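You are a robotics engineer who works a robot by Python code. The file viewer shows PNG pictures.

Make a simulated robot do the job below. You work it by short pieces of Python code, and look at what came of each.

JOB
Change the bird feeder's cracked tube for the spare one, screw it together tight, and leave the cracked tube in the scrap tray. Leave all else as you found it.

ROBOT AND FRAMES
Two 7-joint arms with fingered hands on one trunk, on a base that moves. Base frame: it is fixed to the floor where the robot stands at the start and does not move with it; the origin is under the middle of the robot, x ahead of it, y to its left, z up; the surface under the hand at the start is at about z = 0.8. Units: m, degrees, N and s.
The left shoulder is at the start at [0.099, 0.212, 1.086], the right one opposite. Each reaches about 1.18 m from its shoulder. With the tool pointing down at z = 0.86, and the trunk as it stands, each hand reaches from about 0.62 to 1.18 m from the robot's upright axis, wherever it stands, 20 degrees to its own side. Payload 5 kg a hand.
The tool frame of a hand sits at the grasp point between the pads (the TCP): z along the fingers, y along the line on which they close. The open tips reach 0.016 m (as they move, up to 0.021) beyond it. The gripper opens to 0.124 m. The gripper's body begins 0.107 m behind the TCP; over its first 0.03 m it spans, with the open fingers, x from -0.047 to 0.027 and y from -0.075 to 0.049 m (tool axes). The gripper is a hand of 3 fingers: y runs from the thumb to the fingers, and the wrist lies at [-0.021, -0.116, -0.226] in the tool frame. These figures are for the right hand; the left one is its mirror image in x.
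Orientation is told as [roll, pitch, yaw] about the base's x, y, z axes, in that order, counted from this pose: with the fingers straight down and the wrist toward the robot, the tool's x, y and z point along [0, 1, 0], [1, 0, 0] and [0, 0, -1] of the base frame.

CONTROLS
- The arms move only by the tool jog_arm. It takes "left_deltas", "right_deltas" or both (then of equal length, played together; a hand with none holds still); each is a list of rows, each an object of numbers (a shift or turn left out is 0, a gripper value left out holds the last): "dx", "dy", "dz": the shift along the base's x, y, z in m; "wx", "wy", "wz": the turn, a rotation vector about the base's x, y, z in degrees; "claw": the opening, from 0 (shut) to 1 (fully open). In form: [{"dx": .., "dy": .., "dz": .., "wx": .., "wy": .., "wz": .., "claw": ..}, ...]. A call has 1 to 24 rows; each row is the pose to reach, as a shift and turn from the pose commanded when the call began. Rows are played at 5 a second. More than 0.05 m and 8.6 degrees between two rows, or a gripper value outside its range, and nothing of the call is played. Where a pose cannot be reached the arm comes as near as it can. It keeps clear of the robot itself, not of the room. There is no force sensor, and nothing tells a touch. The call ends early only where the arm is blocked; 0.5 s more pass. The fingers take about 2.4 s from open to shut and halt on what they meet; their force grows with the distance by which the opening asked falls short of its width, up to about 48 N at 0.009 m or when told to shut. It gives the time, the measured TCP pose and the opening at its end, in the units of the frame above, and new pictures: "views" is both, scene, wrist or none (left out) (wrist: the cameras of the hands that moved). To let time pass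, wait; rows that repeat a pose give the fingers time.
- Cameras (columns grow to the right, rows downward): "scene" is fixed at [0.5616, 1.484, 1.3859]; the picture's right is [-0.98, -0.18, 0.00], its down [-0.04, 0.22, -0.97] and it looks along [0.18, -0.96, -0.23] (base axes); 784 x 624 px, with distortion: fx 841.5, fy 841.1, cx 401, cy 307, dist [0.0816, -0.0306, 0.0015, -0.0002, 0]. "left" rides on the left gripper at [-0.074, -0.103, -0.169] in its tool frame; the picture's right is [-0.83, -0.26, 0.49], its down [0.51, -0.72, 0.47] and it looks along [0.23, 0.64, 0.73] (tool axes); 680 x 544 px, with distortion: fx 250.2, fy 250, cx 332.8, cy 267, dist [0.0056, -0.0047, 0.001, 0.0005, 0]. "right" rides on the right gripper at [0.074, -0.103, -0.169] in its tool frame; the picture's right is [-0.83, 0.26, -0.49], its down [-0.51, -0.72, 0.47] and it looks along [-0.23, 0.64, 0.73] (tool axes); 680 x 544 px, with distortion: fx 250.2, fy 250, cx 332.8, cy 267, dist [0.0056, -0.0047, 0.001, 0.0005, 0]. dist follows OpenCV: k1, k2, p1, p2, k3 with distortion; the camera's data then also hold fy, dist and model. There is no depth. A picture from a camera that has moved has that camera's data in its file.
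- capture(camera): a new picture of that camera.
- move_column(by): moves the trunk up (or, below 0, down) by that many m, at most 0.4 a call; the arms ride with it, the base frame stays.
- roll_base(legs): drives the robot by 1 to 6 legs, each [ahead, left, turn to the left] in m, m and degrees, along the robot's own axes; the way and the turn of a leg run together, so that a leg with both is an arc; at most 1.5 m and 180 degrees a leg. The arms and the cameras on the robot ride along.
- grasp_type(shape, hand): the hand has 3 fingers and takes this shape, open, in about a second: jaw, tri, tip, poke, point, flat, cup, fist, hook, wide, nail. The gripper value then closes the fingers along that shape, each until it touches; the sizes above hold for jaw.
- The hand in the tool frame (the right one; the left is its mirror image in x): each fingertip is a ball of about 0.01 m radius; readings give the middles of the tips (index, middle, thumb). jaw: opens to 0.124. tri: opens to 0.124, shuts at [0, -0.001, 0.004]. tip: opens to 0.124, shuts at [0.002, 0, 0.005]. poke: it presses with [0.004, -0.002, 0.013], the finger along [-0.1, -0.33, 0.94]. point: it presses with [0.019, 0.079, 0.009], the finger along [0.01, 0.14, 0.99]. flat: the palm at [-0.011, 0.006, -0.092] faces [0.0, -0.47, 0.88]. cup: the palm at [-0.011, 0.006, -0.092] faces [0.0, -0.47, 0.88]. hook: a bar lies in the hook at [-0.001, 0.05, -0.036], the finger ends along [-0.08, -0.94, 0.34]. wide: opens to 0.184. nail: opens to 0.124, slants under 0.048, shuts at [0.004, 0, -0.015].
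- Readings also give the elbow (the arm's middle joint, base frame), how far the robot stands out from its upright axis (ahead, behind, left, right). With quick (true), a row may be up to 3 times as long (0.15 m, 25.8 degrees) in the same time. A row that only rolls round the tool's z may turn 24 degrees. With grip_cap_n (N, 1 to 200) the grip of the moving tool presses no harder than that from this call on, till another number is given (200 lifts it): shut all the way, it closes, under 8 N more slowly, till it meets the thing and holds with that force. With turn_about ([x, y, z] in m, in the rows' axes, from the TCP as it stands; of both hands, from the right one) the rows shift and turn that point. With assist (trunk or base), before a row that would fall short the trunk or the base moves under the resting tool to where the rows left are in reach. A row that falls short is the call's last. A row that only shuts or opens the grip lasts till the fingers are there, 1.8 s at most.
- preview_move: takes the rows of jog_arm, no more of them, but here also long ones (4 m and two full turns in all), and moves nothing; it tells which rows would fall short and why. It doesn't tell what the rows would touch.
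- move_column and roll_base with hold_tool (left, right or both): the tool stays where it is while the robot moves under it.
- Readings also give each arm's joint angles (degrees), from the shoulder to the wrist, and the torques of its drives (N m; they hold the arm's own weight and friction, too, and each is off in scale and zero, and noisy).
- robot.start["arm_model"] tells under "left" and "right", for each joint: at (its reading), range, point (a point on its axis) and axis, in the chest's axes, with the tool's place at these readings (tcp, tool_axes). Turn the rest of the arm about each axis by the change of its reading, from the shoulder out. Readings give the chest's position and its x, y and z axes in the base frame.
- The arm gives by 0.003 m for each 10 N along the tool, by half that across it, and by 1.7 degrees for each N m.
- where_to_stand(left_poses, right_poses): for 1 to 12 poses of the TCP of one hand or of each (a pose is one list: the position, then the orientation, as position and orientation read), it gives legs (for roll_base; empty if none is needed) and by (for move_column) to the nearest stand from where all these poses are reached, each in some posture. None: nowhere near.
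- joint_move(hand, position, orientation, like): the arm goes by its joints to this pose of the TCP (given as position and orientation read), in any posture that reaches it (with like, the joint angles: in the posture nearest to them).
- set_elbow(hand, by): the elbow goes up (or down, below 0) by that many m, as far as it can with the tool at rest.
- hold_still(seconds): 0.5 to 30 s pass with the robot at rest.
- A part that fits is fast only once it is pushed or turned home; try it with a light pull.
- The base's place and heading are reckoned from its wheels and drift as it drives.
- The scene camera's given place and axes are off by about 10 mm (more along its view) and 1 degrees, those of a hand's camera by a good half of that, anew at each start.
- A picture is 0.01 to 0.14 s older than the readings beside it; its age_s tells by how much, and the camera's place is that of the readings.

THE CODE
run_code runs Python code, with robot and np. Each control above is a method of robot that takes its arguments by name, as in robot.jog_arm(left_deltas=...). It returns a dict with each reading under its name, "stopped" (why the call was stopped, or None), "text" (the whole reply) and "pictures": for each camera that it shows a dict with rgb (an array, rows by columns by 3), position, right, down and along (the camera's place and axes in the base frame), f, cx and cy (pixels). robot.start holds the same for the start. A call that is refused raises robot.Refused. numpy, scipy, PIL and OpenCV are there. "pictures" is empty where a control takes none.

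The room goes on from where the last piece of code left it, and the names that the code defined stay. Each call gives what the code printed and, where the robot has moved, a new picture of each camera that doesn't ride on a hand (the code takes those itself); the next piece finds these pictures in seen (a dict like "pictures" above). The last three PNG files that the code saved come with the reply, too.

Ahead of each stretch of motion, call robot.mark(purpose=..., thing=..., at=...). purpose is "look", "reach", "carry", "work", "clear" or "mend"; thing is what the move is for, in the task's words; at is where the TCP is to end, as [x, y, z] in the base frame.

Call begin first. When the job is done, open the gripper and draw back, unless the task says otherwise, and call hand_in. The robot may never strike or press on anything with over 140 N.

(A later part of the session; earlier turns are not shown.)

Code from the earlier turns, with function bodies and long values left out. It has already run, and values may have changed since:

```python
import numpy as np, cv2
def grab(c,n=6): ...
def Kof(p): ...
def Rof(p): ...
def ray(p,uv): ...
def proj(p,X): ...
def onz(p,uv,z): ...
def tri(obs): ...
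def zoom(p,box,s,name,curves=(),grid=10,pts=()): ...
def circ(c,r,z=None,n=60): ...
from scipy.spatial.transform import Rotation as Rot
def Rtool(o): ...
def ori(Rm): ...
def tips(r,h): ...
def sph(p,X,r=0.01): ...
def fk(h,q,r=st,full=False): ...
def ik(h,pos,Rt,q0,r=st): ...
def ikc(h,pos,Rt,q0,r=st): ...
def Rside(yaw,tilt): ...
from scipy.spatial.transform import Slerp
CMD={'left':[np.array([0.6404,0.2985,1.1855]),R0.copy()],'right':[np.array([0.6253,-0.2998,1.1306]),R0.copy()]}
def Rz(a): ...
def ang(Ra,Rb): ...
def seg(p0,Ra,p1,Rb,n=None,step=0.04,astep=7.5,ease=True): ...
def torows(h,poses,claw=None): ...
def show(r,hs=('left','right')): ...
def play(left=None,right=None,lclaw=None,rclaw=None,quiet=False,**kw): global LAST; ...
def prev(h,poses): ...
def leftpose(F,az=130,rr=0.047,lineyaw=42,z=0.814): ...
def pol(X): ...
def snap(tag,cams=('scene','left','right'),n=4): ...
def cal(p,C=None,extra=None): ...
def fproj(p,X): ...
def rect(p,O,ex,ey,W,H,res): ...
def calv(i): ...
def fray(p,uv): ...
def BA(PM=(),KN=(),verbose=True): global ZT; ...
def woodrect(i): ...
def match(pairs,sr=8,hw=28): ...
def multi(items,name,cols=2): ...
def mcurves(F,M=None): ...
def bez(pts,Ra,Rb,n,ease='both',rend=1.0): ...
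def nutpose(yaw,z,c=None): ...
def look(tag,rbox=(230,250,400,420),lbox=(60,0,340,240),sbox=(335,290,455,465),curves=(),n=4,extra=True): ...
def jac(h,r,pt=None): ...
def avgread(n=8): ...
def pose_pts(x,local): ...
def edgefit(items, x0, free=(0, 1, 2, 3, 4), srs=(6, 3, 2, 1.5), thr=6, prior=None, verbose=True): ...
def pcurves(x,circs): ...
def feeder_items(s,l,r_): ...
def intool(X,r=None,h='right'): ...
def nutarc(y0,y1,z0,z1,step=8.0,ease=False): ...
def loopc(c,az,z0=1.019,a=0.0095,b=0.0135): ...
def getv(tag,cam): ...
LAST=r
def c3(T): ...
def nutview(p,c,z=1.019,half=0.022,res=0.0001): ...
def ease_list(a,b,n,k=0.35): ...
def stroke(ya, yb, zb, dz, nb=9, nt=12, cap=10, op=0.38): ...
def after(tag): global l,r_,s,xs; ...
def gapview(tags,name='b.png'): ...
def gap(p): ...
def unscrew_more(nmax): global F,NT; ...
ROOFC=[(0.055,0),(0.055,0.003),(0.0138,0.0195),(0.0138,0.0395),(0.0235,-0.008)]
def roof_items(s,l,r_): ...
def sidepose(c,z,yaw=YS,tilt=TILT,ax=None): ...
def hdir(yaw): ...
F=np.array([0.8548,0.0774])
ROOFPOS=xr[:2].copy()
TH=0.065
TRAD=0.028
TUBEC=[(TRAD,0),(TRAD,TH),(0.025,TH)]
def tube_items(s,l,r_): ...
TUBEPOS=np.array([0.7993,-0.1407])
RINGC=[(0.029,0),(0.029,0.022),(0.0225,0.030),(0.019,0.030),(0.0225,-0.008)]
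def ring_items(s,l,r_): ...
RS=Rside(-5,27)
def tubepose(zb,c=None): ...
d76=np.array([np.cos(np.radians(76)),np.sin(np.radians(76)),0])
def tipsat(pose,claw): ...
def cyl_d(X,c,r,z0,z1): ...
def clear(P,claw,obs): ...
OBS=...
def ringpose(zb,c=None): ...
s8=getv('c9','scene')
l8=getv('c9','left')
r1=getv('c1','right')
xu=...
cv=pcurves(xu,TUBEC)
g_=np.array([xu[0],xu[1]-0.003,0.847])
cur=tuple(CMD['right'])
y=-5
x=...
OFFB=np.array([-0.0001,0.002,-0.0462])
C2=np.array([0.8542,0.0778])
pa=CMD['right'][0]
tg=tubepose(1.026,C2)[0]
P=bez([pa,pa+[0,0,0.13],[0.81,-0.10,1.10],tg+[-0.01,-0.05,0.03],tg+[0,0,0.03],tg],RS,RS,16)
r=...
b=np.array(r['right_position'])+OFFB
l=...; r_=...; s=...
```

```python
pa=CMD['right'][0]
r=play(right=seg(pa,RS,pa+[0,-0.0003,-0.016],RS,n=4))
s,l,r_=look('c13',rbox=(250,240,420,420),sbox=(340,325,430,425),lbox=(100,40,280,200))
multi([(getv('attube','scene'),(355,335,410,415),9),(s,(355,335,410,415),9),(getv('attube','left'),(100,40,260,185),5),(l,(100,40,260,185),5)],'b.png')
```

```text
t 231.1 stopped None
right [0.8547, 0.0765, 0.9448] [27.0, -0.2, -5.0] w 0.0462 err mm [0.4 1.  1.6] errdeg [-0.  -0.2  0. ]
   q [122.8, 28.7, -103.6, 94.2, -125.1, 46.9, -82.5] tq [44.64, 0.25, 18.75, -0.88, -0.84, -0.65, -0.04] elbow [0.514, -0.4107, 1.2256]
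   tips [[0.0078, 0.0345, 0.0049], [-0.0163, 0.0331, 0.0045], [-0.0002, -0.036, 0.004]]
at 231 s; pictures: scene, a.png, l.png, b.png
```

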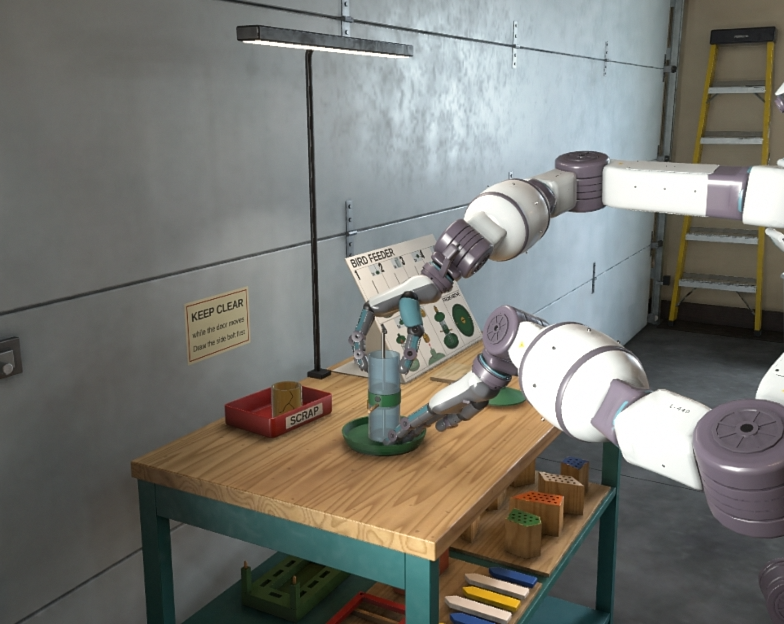

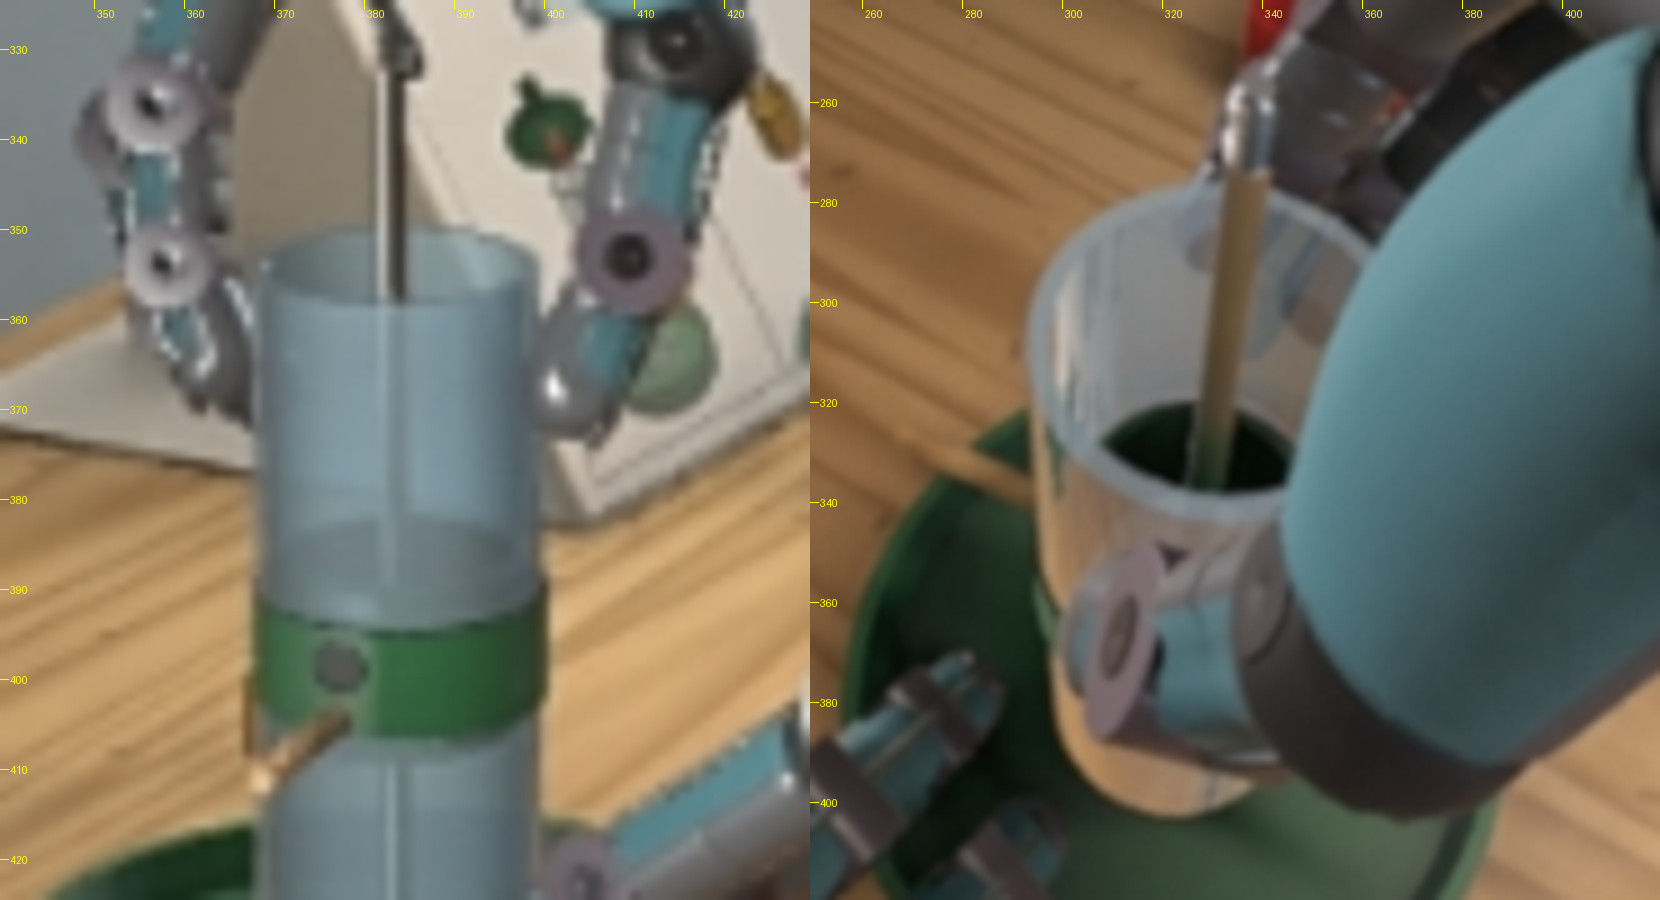

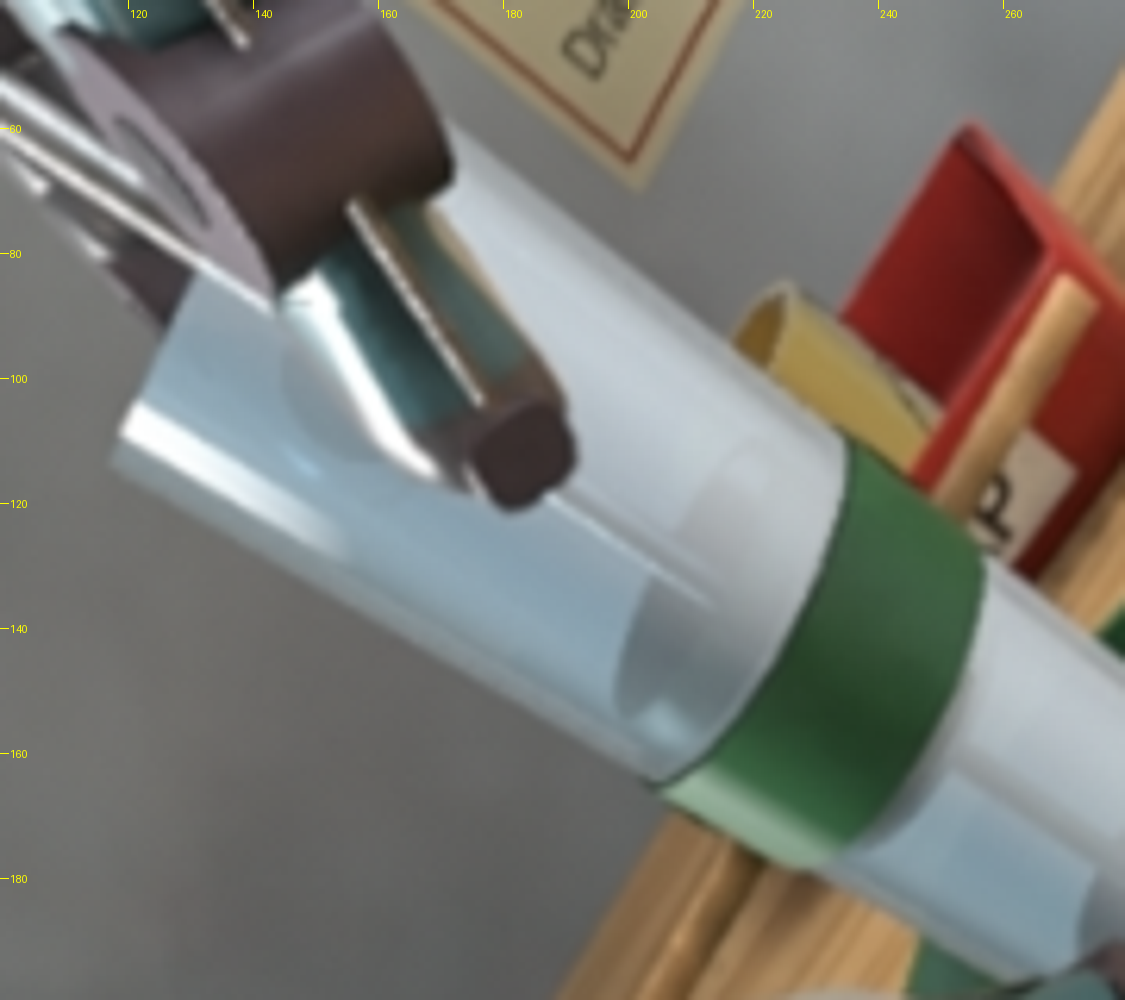

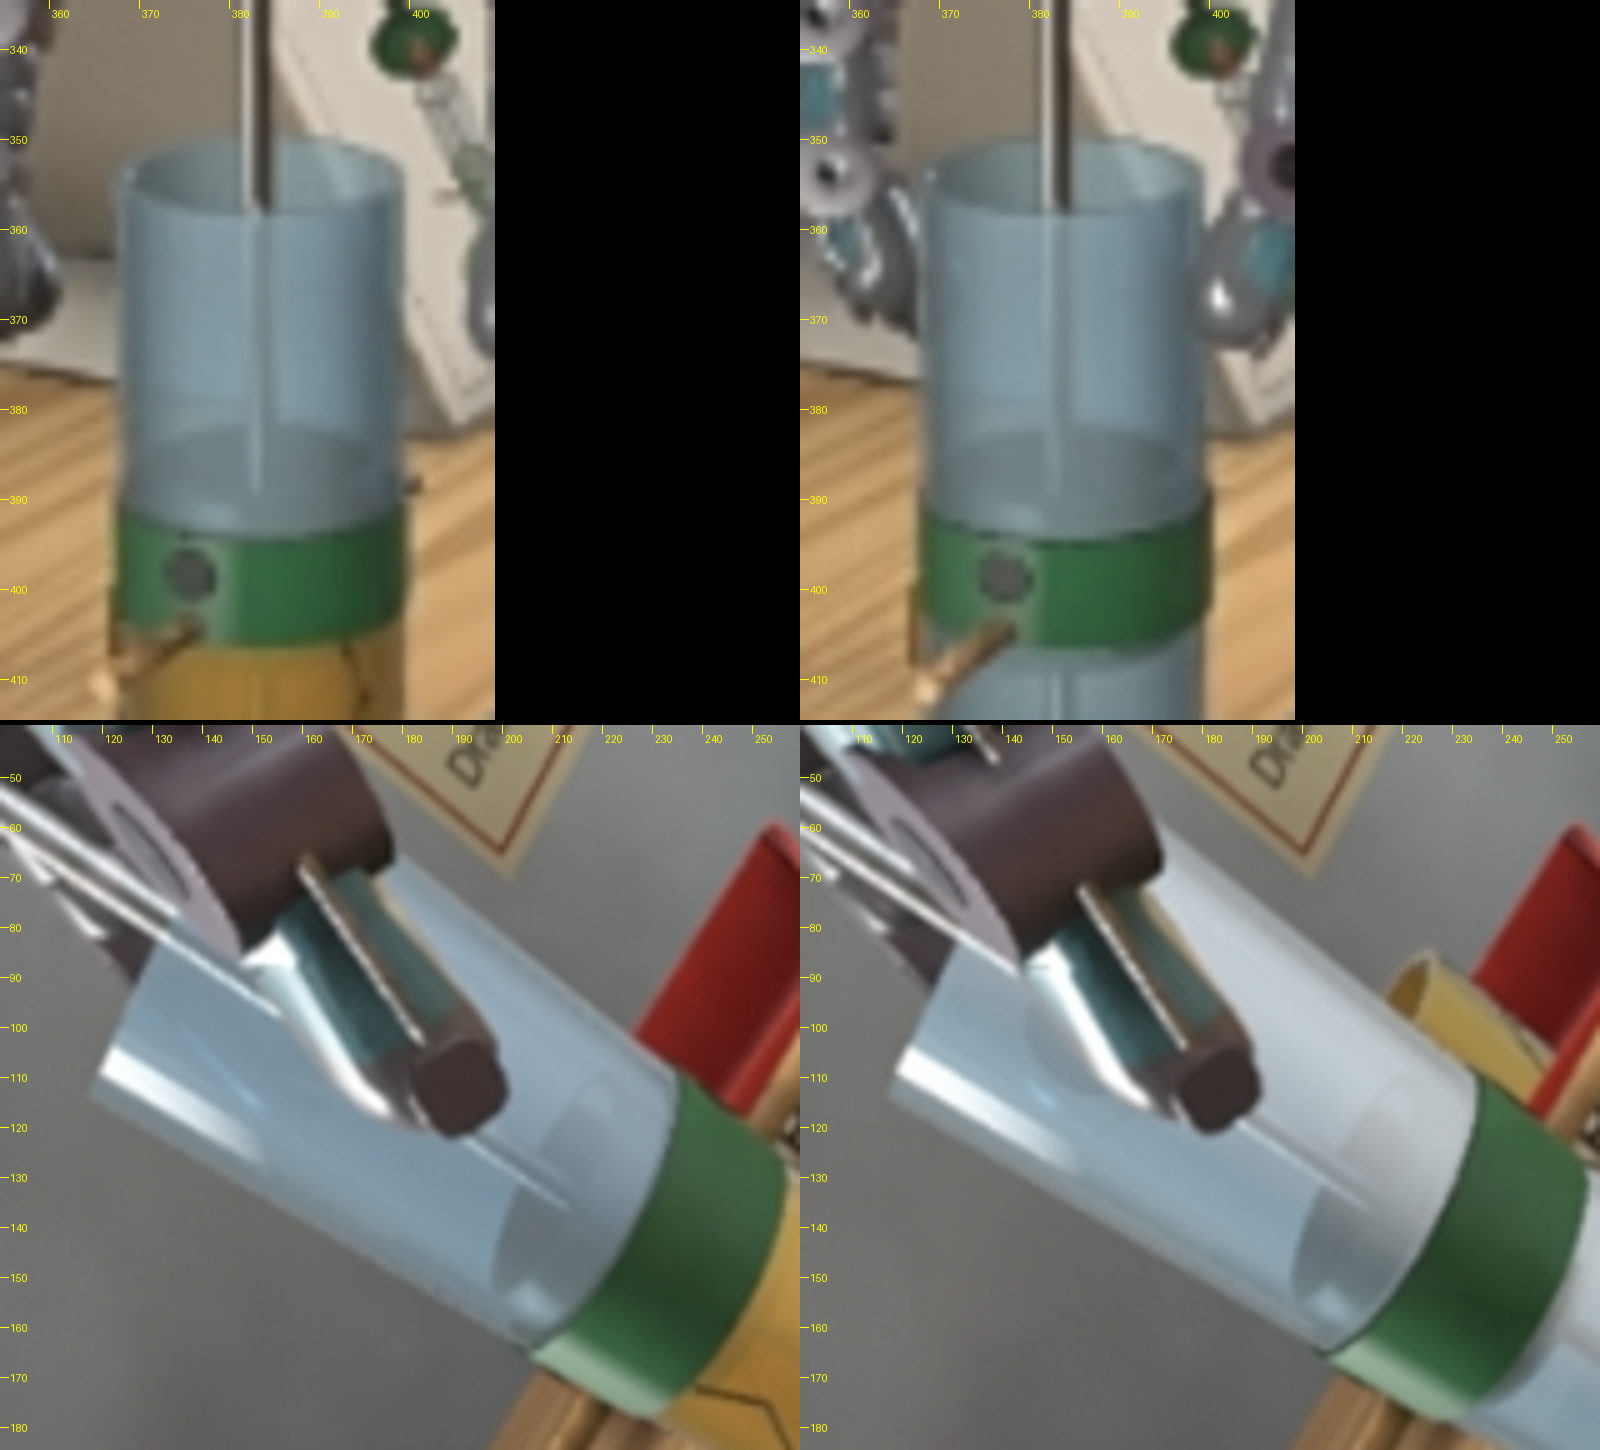

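```python
r1=getv('c1','right')
xf=edgefit([(s,0.055,0,(60,170)),(s,0.055,0.003,(180,220)),(r1,0.055,0.003,(0,360)),(r1,0.0138,0.0395,(0,360))],[*ROOFPOS,0.8073,0,0],free=(0,1,2),srs=(4,3,2,1.5))
cv=pcurves(xf,ROOFC[:4])
multi([(s,(475,360,555,420),10,dict(curves=cv)),(r1,(20,330,220,520),4,dict(curves=cv)),(getv('roofoff','scene'),(335,270,435,345),8),(getv('roofoff','right'),(230,240,430,430),4)],'a.png')
for t in ['atroof','rooflift','roofoff','roofdown']:
    v=getv(t,'right')['read']; print(t,v['right_position'],v['right_orientation'],v['right_fingertips'],v.get('right_opening'), v.get('right_joints'))
print(LAST.keys())
```

```text
fit [ 0.6648 -0.179   0.8073] tilt [0. 0.] [(10, 1.25), (9, 0.66), (89, 0.24), (75, 0.23)]
atroof [0.8549, 0.0763, 0.9955] [0.0, -0.2, 9.8] [[0.0073, 0.0323, 0.0046], [-0.0166, 0.0328, 0.0055], [0.0004, -0.0325, 0.0029]] None None
rooflift [0.8547, 0.0771, 1.0116] [0.1, -0.3, 9.8] [[0.008, 0.0189, 0.005], [-0.0162, 0.0124, 0.0053], [0.0004, -0.0222, 0.0052]] None None
roofoff [0.8557, 0.0756, 1.0737] [0.0, -0.3, 9.8] [[0.0093, 0.0188, 0.0054], [-0.0146, 0.0121, 0.0048], [0.0004, -0.0222, 0.0052]] None None
roofdown [0.6664, -0.1826, 0.8447] [-0.1, -0.1, 15.0] [[0.0093, 0.0188, 0.0054], [-0.0153, 0.0116, 0.0058], [0.0008, -0.0226, 0.0028]] None None
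dict_keys(['stopped', 'text', 'time_s', 'left_position', 'left_orientation', 'left_grip_width', 'left_shape', 'left_fingertips', 'left_joint angles', 'left_joint torques', 'left_elbow', 'right_position', 'right_orientation', 'right_grip_width', 'right_shape', 'right_fingertips', 'right_joint angles', 'right_joint torques', 'right_elbow', "right joints allow a turn about the tool's z of", 'trunk travel left (down, up)', 'robot x, y, heading', 'stands out', 'chest position', 'chest axes', 'pictures'])
at 231 s; pictures: a.png
```

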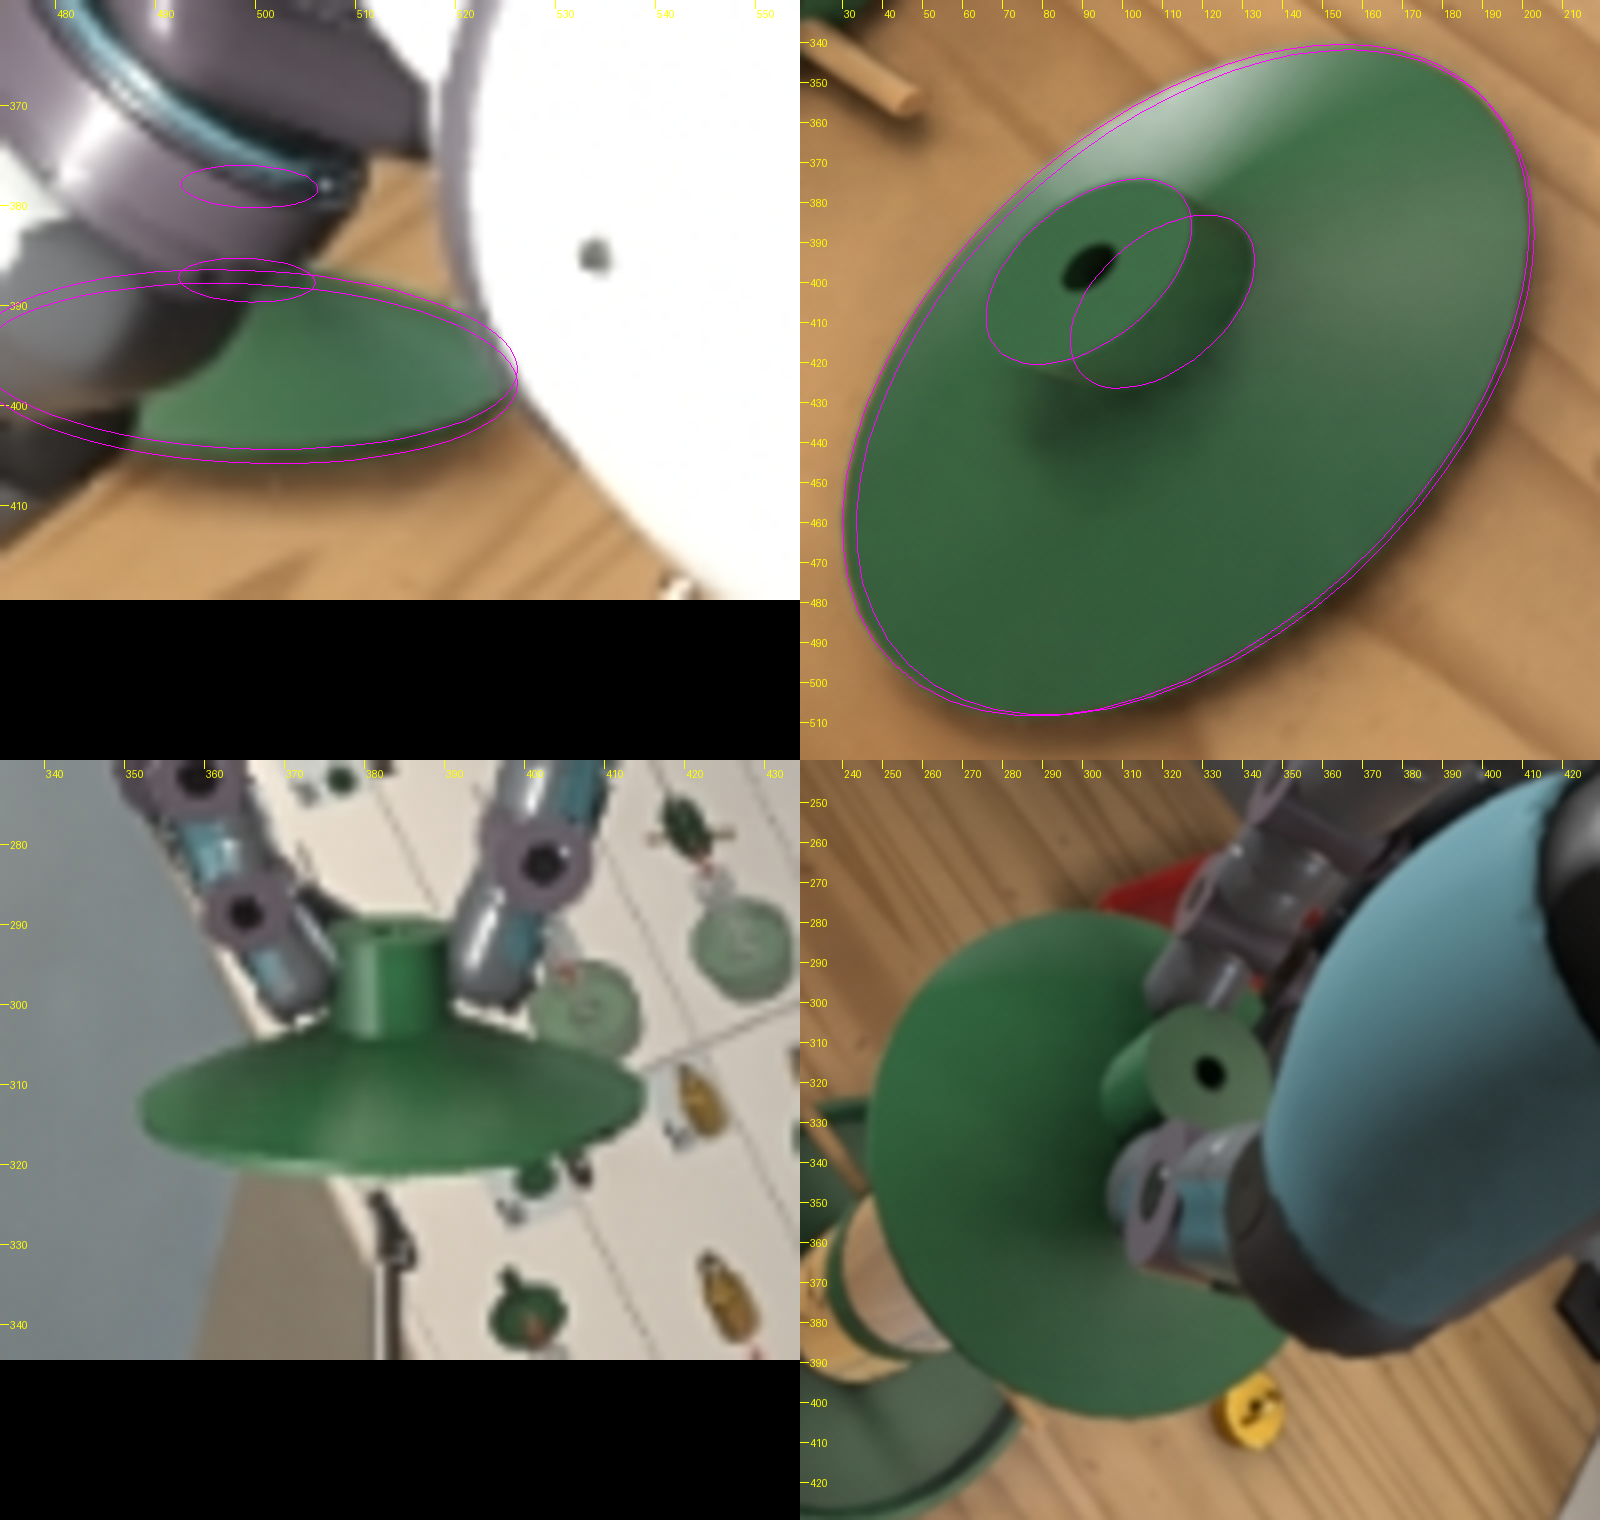

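```python
pa=CMD['right'][0]+[0,0,0.0015]
g_,Rg=nutpose(10,0.8415,xf[:2])
P=bez([pa,pa+[0,-0.14,0.0],[0.72,-0.16,0.96],g_+[0,0,0.09],g_+[0,0,0.04],g_],RS,RS,17)
sl=Slerp([0,1],Rot.from_matrix([RS,Rg]))
ts=np.clip((np.arange(1,18)-3)/9,0,1); ts=ts*ts*(3-2*ts)
P=[(p,sl(t).as_matrix()) for (p,_),t in zip(P,ts)]
Cl=list(0.66+(0.38-0.66)*ts)
OBS['low']=(F,0.029,0.8,0.965); OBS.pop('up',None); OBS['roof']=(xf[:2],0.014,0.8,0.847)
print(np.round([p for p,_ in P],3)); print(clear([(pa,RS)]+P[:6],0.62,OBS),clear(P[6:],0.38,OBS)); 
pv=robot.preview_move(right_deltas=torows('right',P))['text']; print(pv)
if pv.startswith('every row'):
    robot.mark(purpose='clear',thing='upper tube',at=[float(v) for v in pa])
    r=play(right=[(pa,RS)]*2,rclaw=[0.52,0.66],quiet=True)
    robot.mark(purpose='reach',thing='roof',at=[float(v) for v in g_])
    r=play(right=P,rclaw=Cl)
    s,l,r_=look('c14',rbox=(230,240,430,430),sbox=(345,310,545,450),lbox=(0,0,320,220),curves=pcurves(xf,ROOFC[:4]))
    print(intool([*xf[:2],0.8368]))
```

```text
[[ 0.854  0.069  0.945]
 [ 0.852  0.049  0.945]
 [ 0.846  0.021  0.945]
 [ 0.833 -0.013  0.946]
 [ 0.813 -0.049  0.947]
 [ 0.787 -0.084  0.946]
 [ 0.758 -0.114  0.943]
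 [ 0.73  -0.138  0.937]
 [ 0.706 -0.156  0.927]
 [ 0.687 -0.167  0.914]
 [ 0.675 -0.174  0.9  ]
 [ 0.668 -0.178  0.885]
 [ 0.665 -0.179  0.871]
 [ 0.664 -0.18   0.858]
 [ 0.664 -0.18   0.849]
 [ 0.664 -0.18   0.844]
 [ 0.664 -0.18   0.842]]
{'low': 9.2, 'rod': 35.2, 'dish': 99.5, 'lthumb': 81.4, 'nut': 99.7, 'roof': 133.7, 'perch': 55.9} {'low': 150.9, 'rod': 176.9, 'dish': 154.0, 'lthumb': 188.8, 'nut': 136.7, 'roof': 9.3, 'perch': 122.7}
every row is in reach
right fingertips at the last pose, as now bent (base frame): [[0.695, -0.166, 0.837], [0.699, -0.19, 0.837], [0.628, -0.186, 0.838]]
t 236.5 stopped None
right [0.6633, -0.1795, 0.8402] [0.2, -0.2, 10.0] w 0.0462 err mm [-0.4  0.2 -1.3] errdeg [ 0.2 -0.2  0. ]
   q [125.5, 56.1, -117.8, 123.6, -138.9, 54.6, -102.5] tq [31.82, -2.87, 16.8, 1.5, -0.92, -0.53, -0.09] elbow [0.3724, -0.5878, 1.2286]
   tips [[0.0089, 0.0332, 0.0048], [-0.0156, 0.0329, 0.0047], [0.0003, -0.0355, 0.0042]]
[0.0002 0.0016 0.0034]
at 237 s; pictures: scene, a.png, l.png
```

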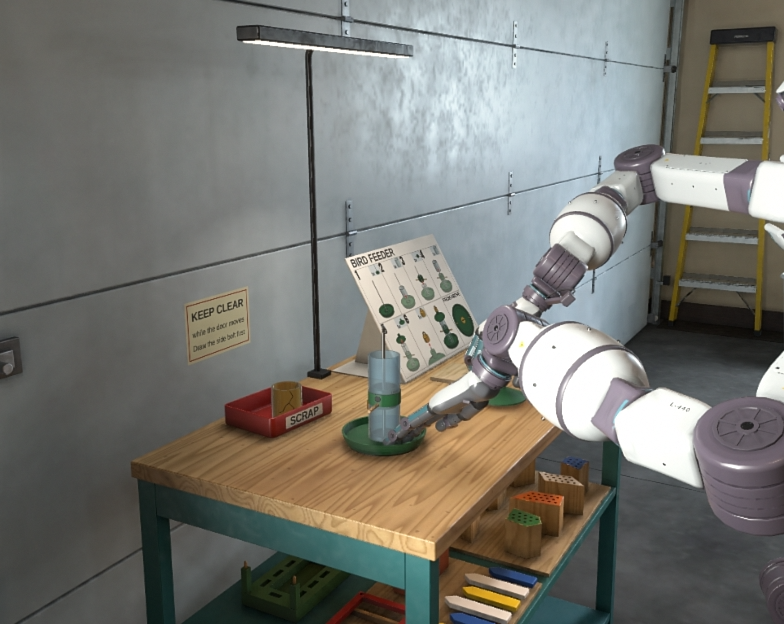

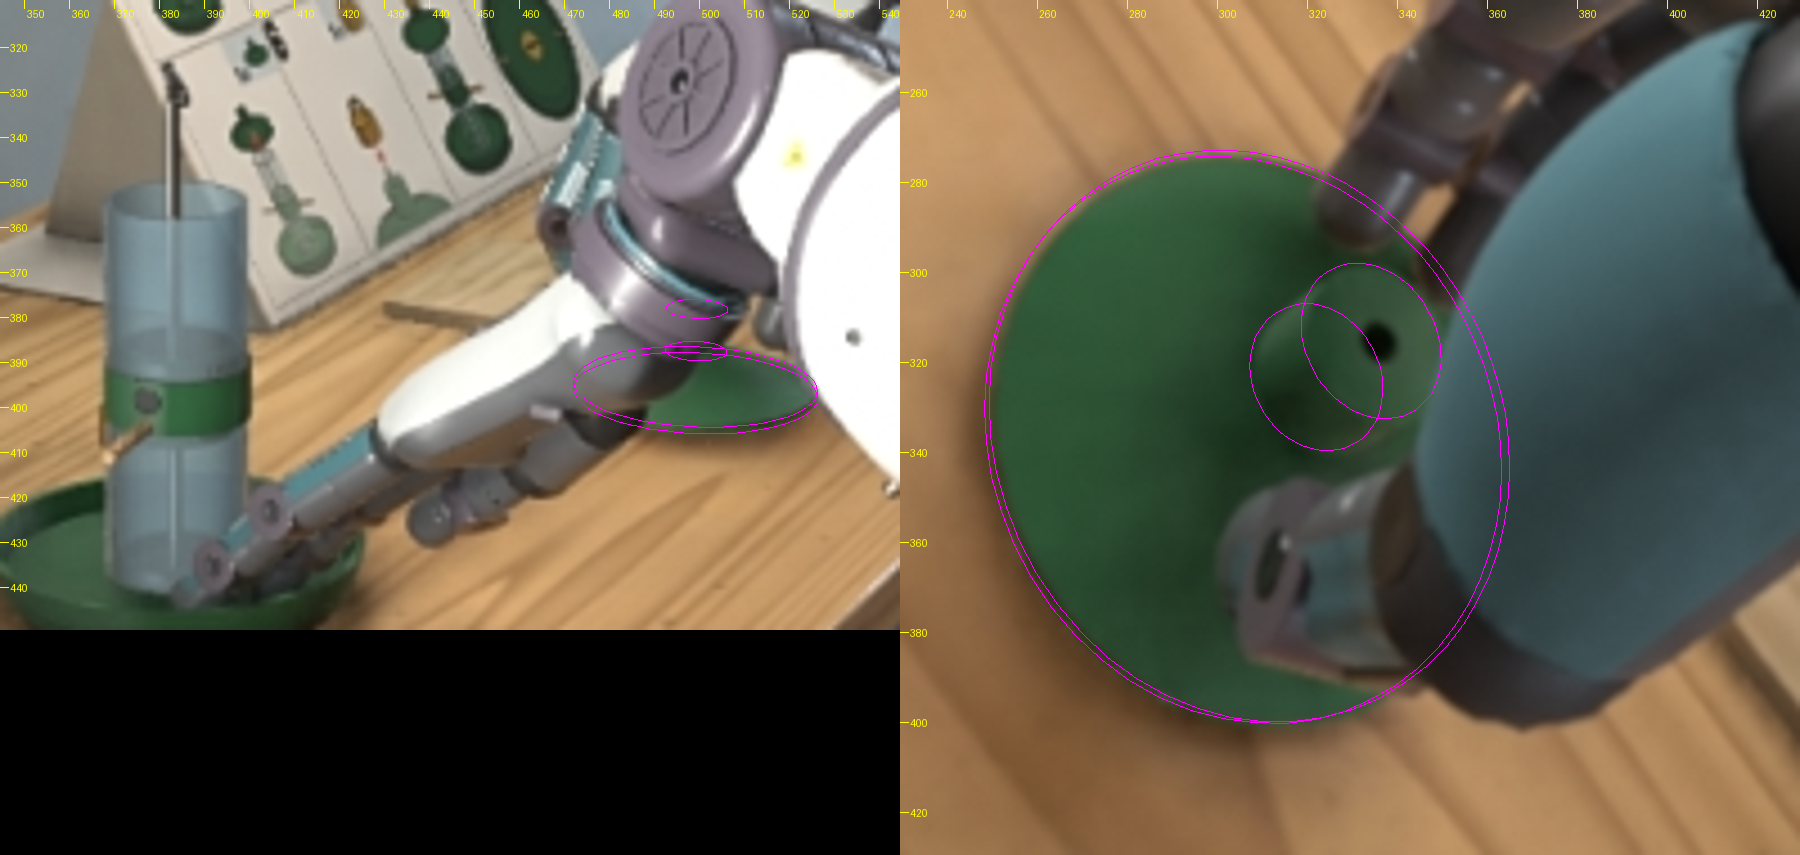

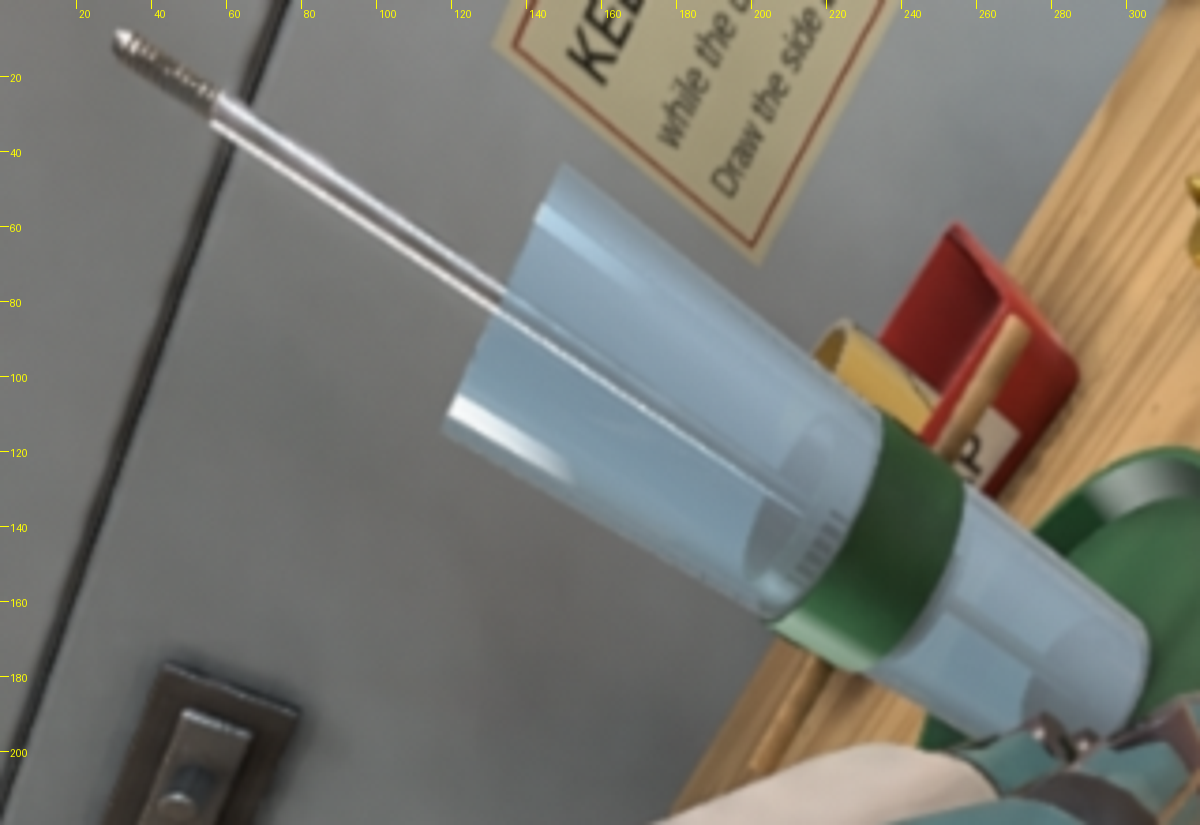

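```python
cur=tuple(CMD['right'])
r=play(right=[cur]*2,rclaw=[0.30,0],grip_cap_n=9)
print(tips(r,'right'), c3(tips(r,'right')))
s,l,r_=look('c15',rbox=(230,240,430,430),sbox=(465,350,545,420),lbox=(0,0,320,220),curves=pcurves(xf,ROOFC[:4]))
x=edgefit([(r_,0.055,0.003,(30,210)),(r_,0.0138,0.0395,(-20,180)),(s,0.055,0.003,(60,170))],xf,free=(0,1,3,4))
print(intool(x[:3]))
```

```text
t 238.5 stopped None
right [0.6635, -0.1794, 0.8405] [0.2, -0.2, 10.0] w 0.0176 err mm [-0.2  0.3 -1. ] errdeg [ 0.2 -0.2  0. ]
   q [125.5, 56.0, -117.8, 123.5, -138.9, 54.6, -102.5] tq [31.96, -1.9, 16.41, 2.06, -0.99, -0.43, -0.02] elbow [0.3703, -0.5925, 1.2264]
   tips [[0.0089, 0.0216, 0.0049], [-0.0162, 0.0158, 0.0057], [0.0, -0.0204, 0.0043]]
[[ 0.6832 -0.1669  0.8357]
 [ 0.6819 -0.1926  0.8348]
 [ 0.6434 -0.1829  0.8361]] (array([ 0.6649, -0.1788]), np.float64(0.021876154599538428))
fit [ 0.6644 -0.1804  0.8073] tilt [-2.45 -1.66] [(45, 0.15), (25, 0.44), (22, 0.4)]
[-0.0012  0.0006  0.0332]
at 238 s; pictures: scene, a.png, l.png
```

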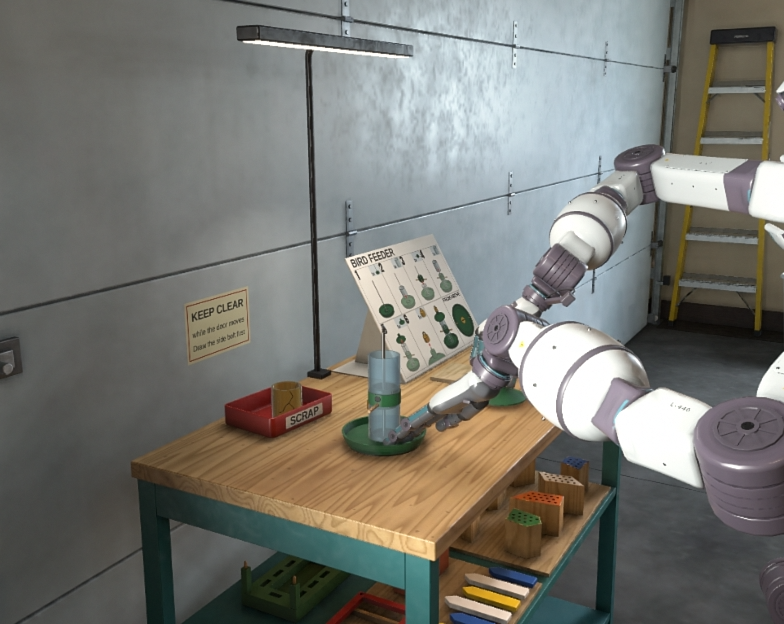

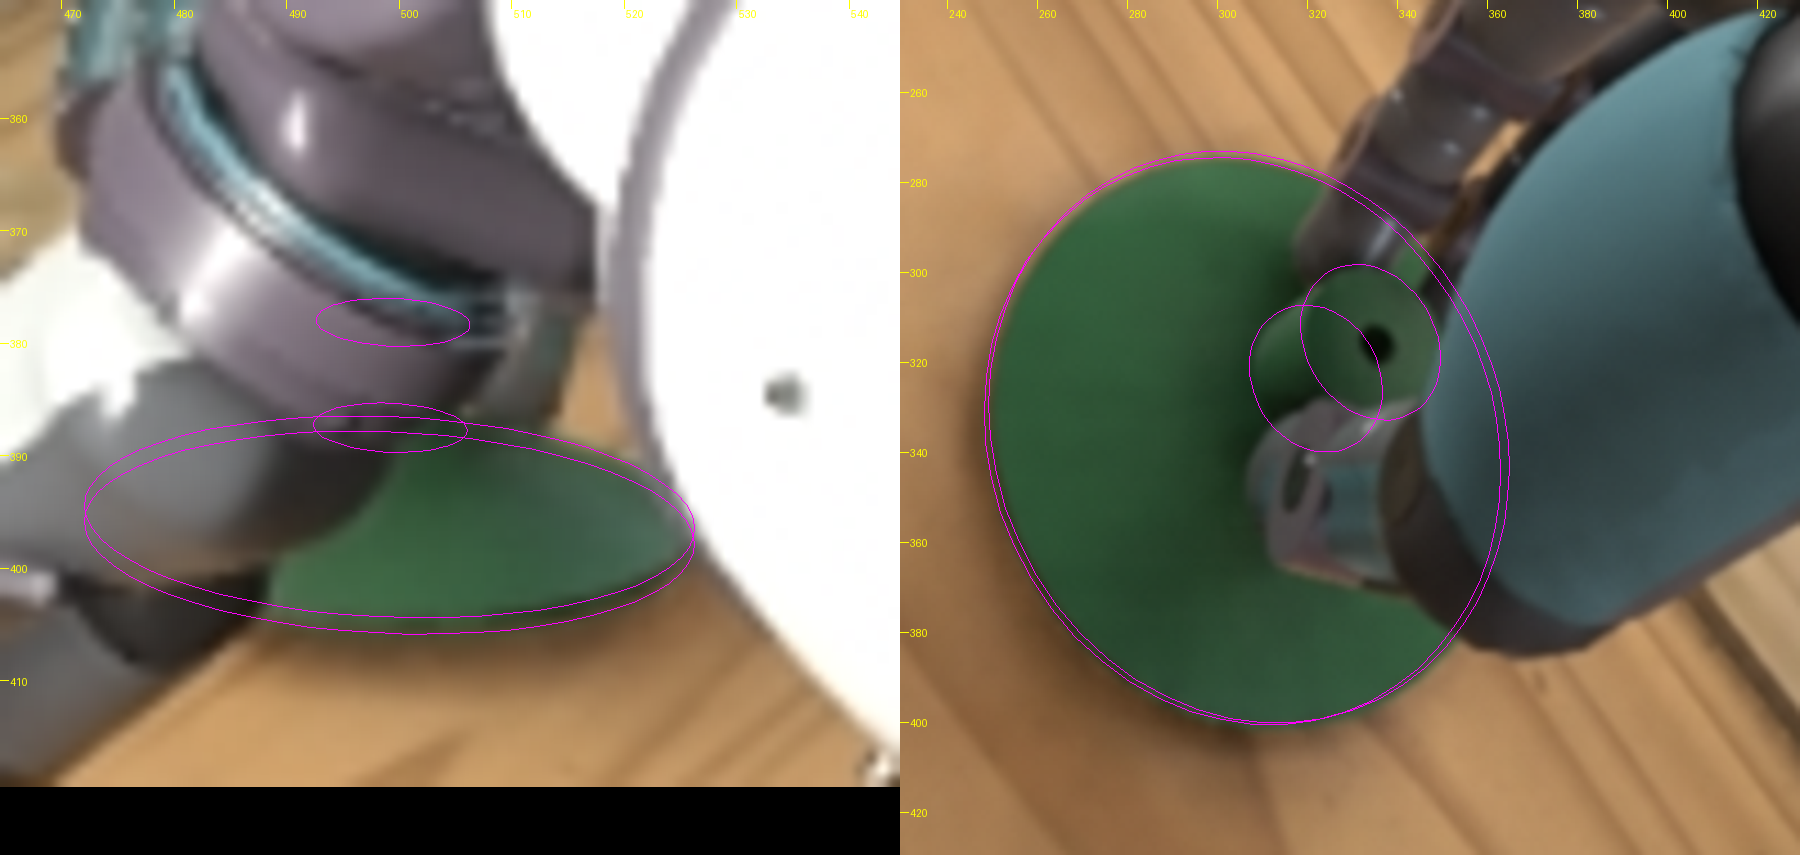

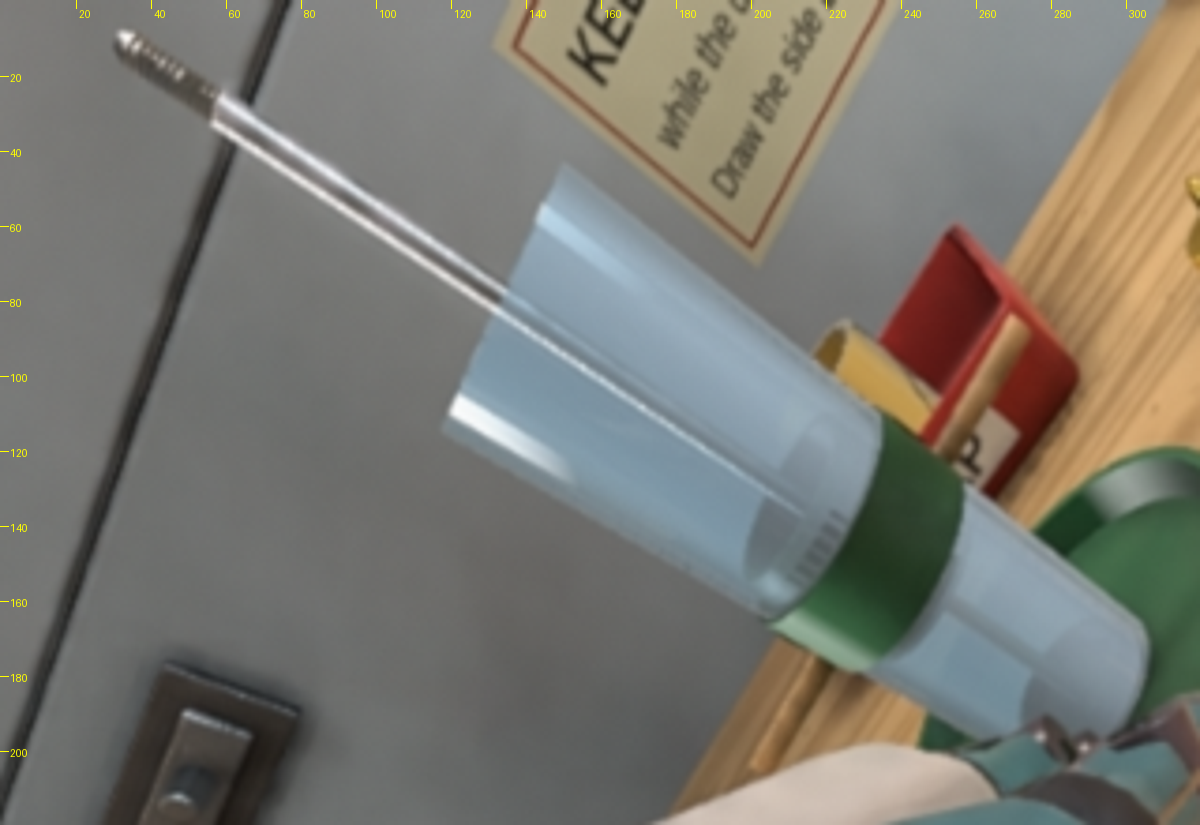

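```python
pa,Ra_=CMD['right']; tg=nutpose(10,1.061)[0]
P=bez([pa,pa+[0,0,0.15],[0.72,-0.12,1.11],tg+[-0.04,-0.06,0.03],tg+[0,0,0.03],tg],Ra_,Ra_,18)
print(np.round([p for p,_ in P],3))
robot.mark(purpose='carry',thing='roof',at=[float(v) for v in nutpose(10,0.997)[0]])
r=play(right=P)
b=np.array(r['right_position'])+Rtool(r['right_orientation'])@[-0.001,0.001,0.033]
s,l,r_=look('c16',rbox=(230,240,430,430),sbox=(335,270,435,365),lbox=(0,0,160,120),curves=pcurves([*b,0,0],ROOFC))
x=edgefit(roof_items(s,None,r_),[*b,0,0])
```

```text
[[ 0.664 -0.18   0.848]
 [ 0.664 -0.179  0.867]
 [ 0.667 -0.176  0.895]
 [ 0.672 -0.17   0.929]
 [ 0.682 -0.158  0.966]
 [ 0.697 -0.14   1.002]
 [ 0.716 -0.115  1.032]
 [ 0.739 -0.085  1.056]
 [ 0.764 -0.052  1.073]
 [ 0.788 -0.018  1.082]
 [ 0.809  0.012  1.085]
 [ 0.827  0.037  1.084]
 [ 0.839  0.055  1.081]
 [ 0.847  0.067  1.076]
 [ 0.851  0.073  1.071]
 [ 0.853  0.076  1.066]
 [ 0.854  0.077  1.062]
 [ 0.854  0.077  1.061]]
t 242.6 stopped None
right [0.8545, 0.0772, 1.0619] [0.2, -0.2, 10.0] w 0.0184 err mm [0.8 0.5 0.9] errdeg [ 0.2 -0.2  0. ]
   q [136.9, 19.9, -106.1, 87.3, -106.3, 61.6, -115.2] tq [47.09, 1.17, 18.3, -5.28, -1.07, -0.82, 0.04] elbow [0.5211, -0.3402, 1.3427]
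   tips [[0.0086, 0.021, 0.0053], [-0.0156, 0.0145, 0.0038], [-0.001, -0.0191, 0.0024]]
fit [0.8542 0.0774 1.0289] tilt [-2.34  1.26] [(30, 0.1), (10, 0.53), (10, 0.97), (8, 0.7), (8, 0.69), (44, 0.3), (36, 0.13)]
at 243 s; pictures: scene, a.png, l.png
```

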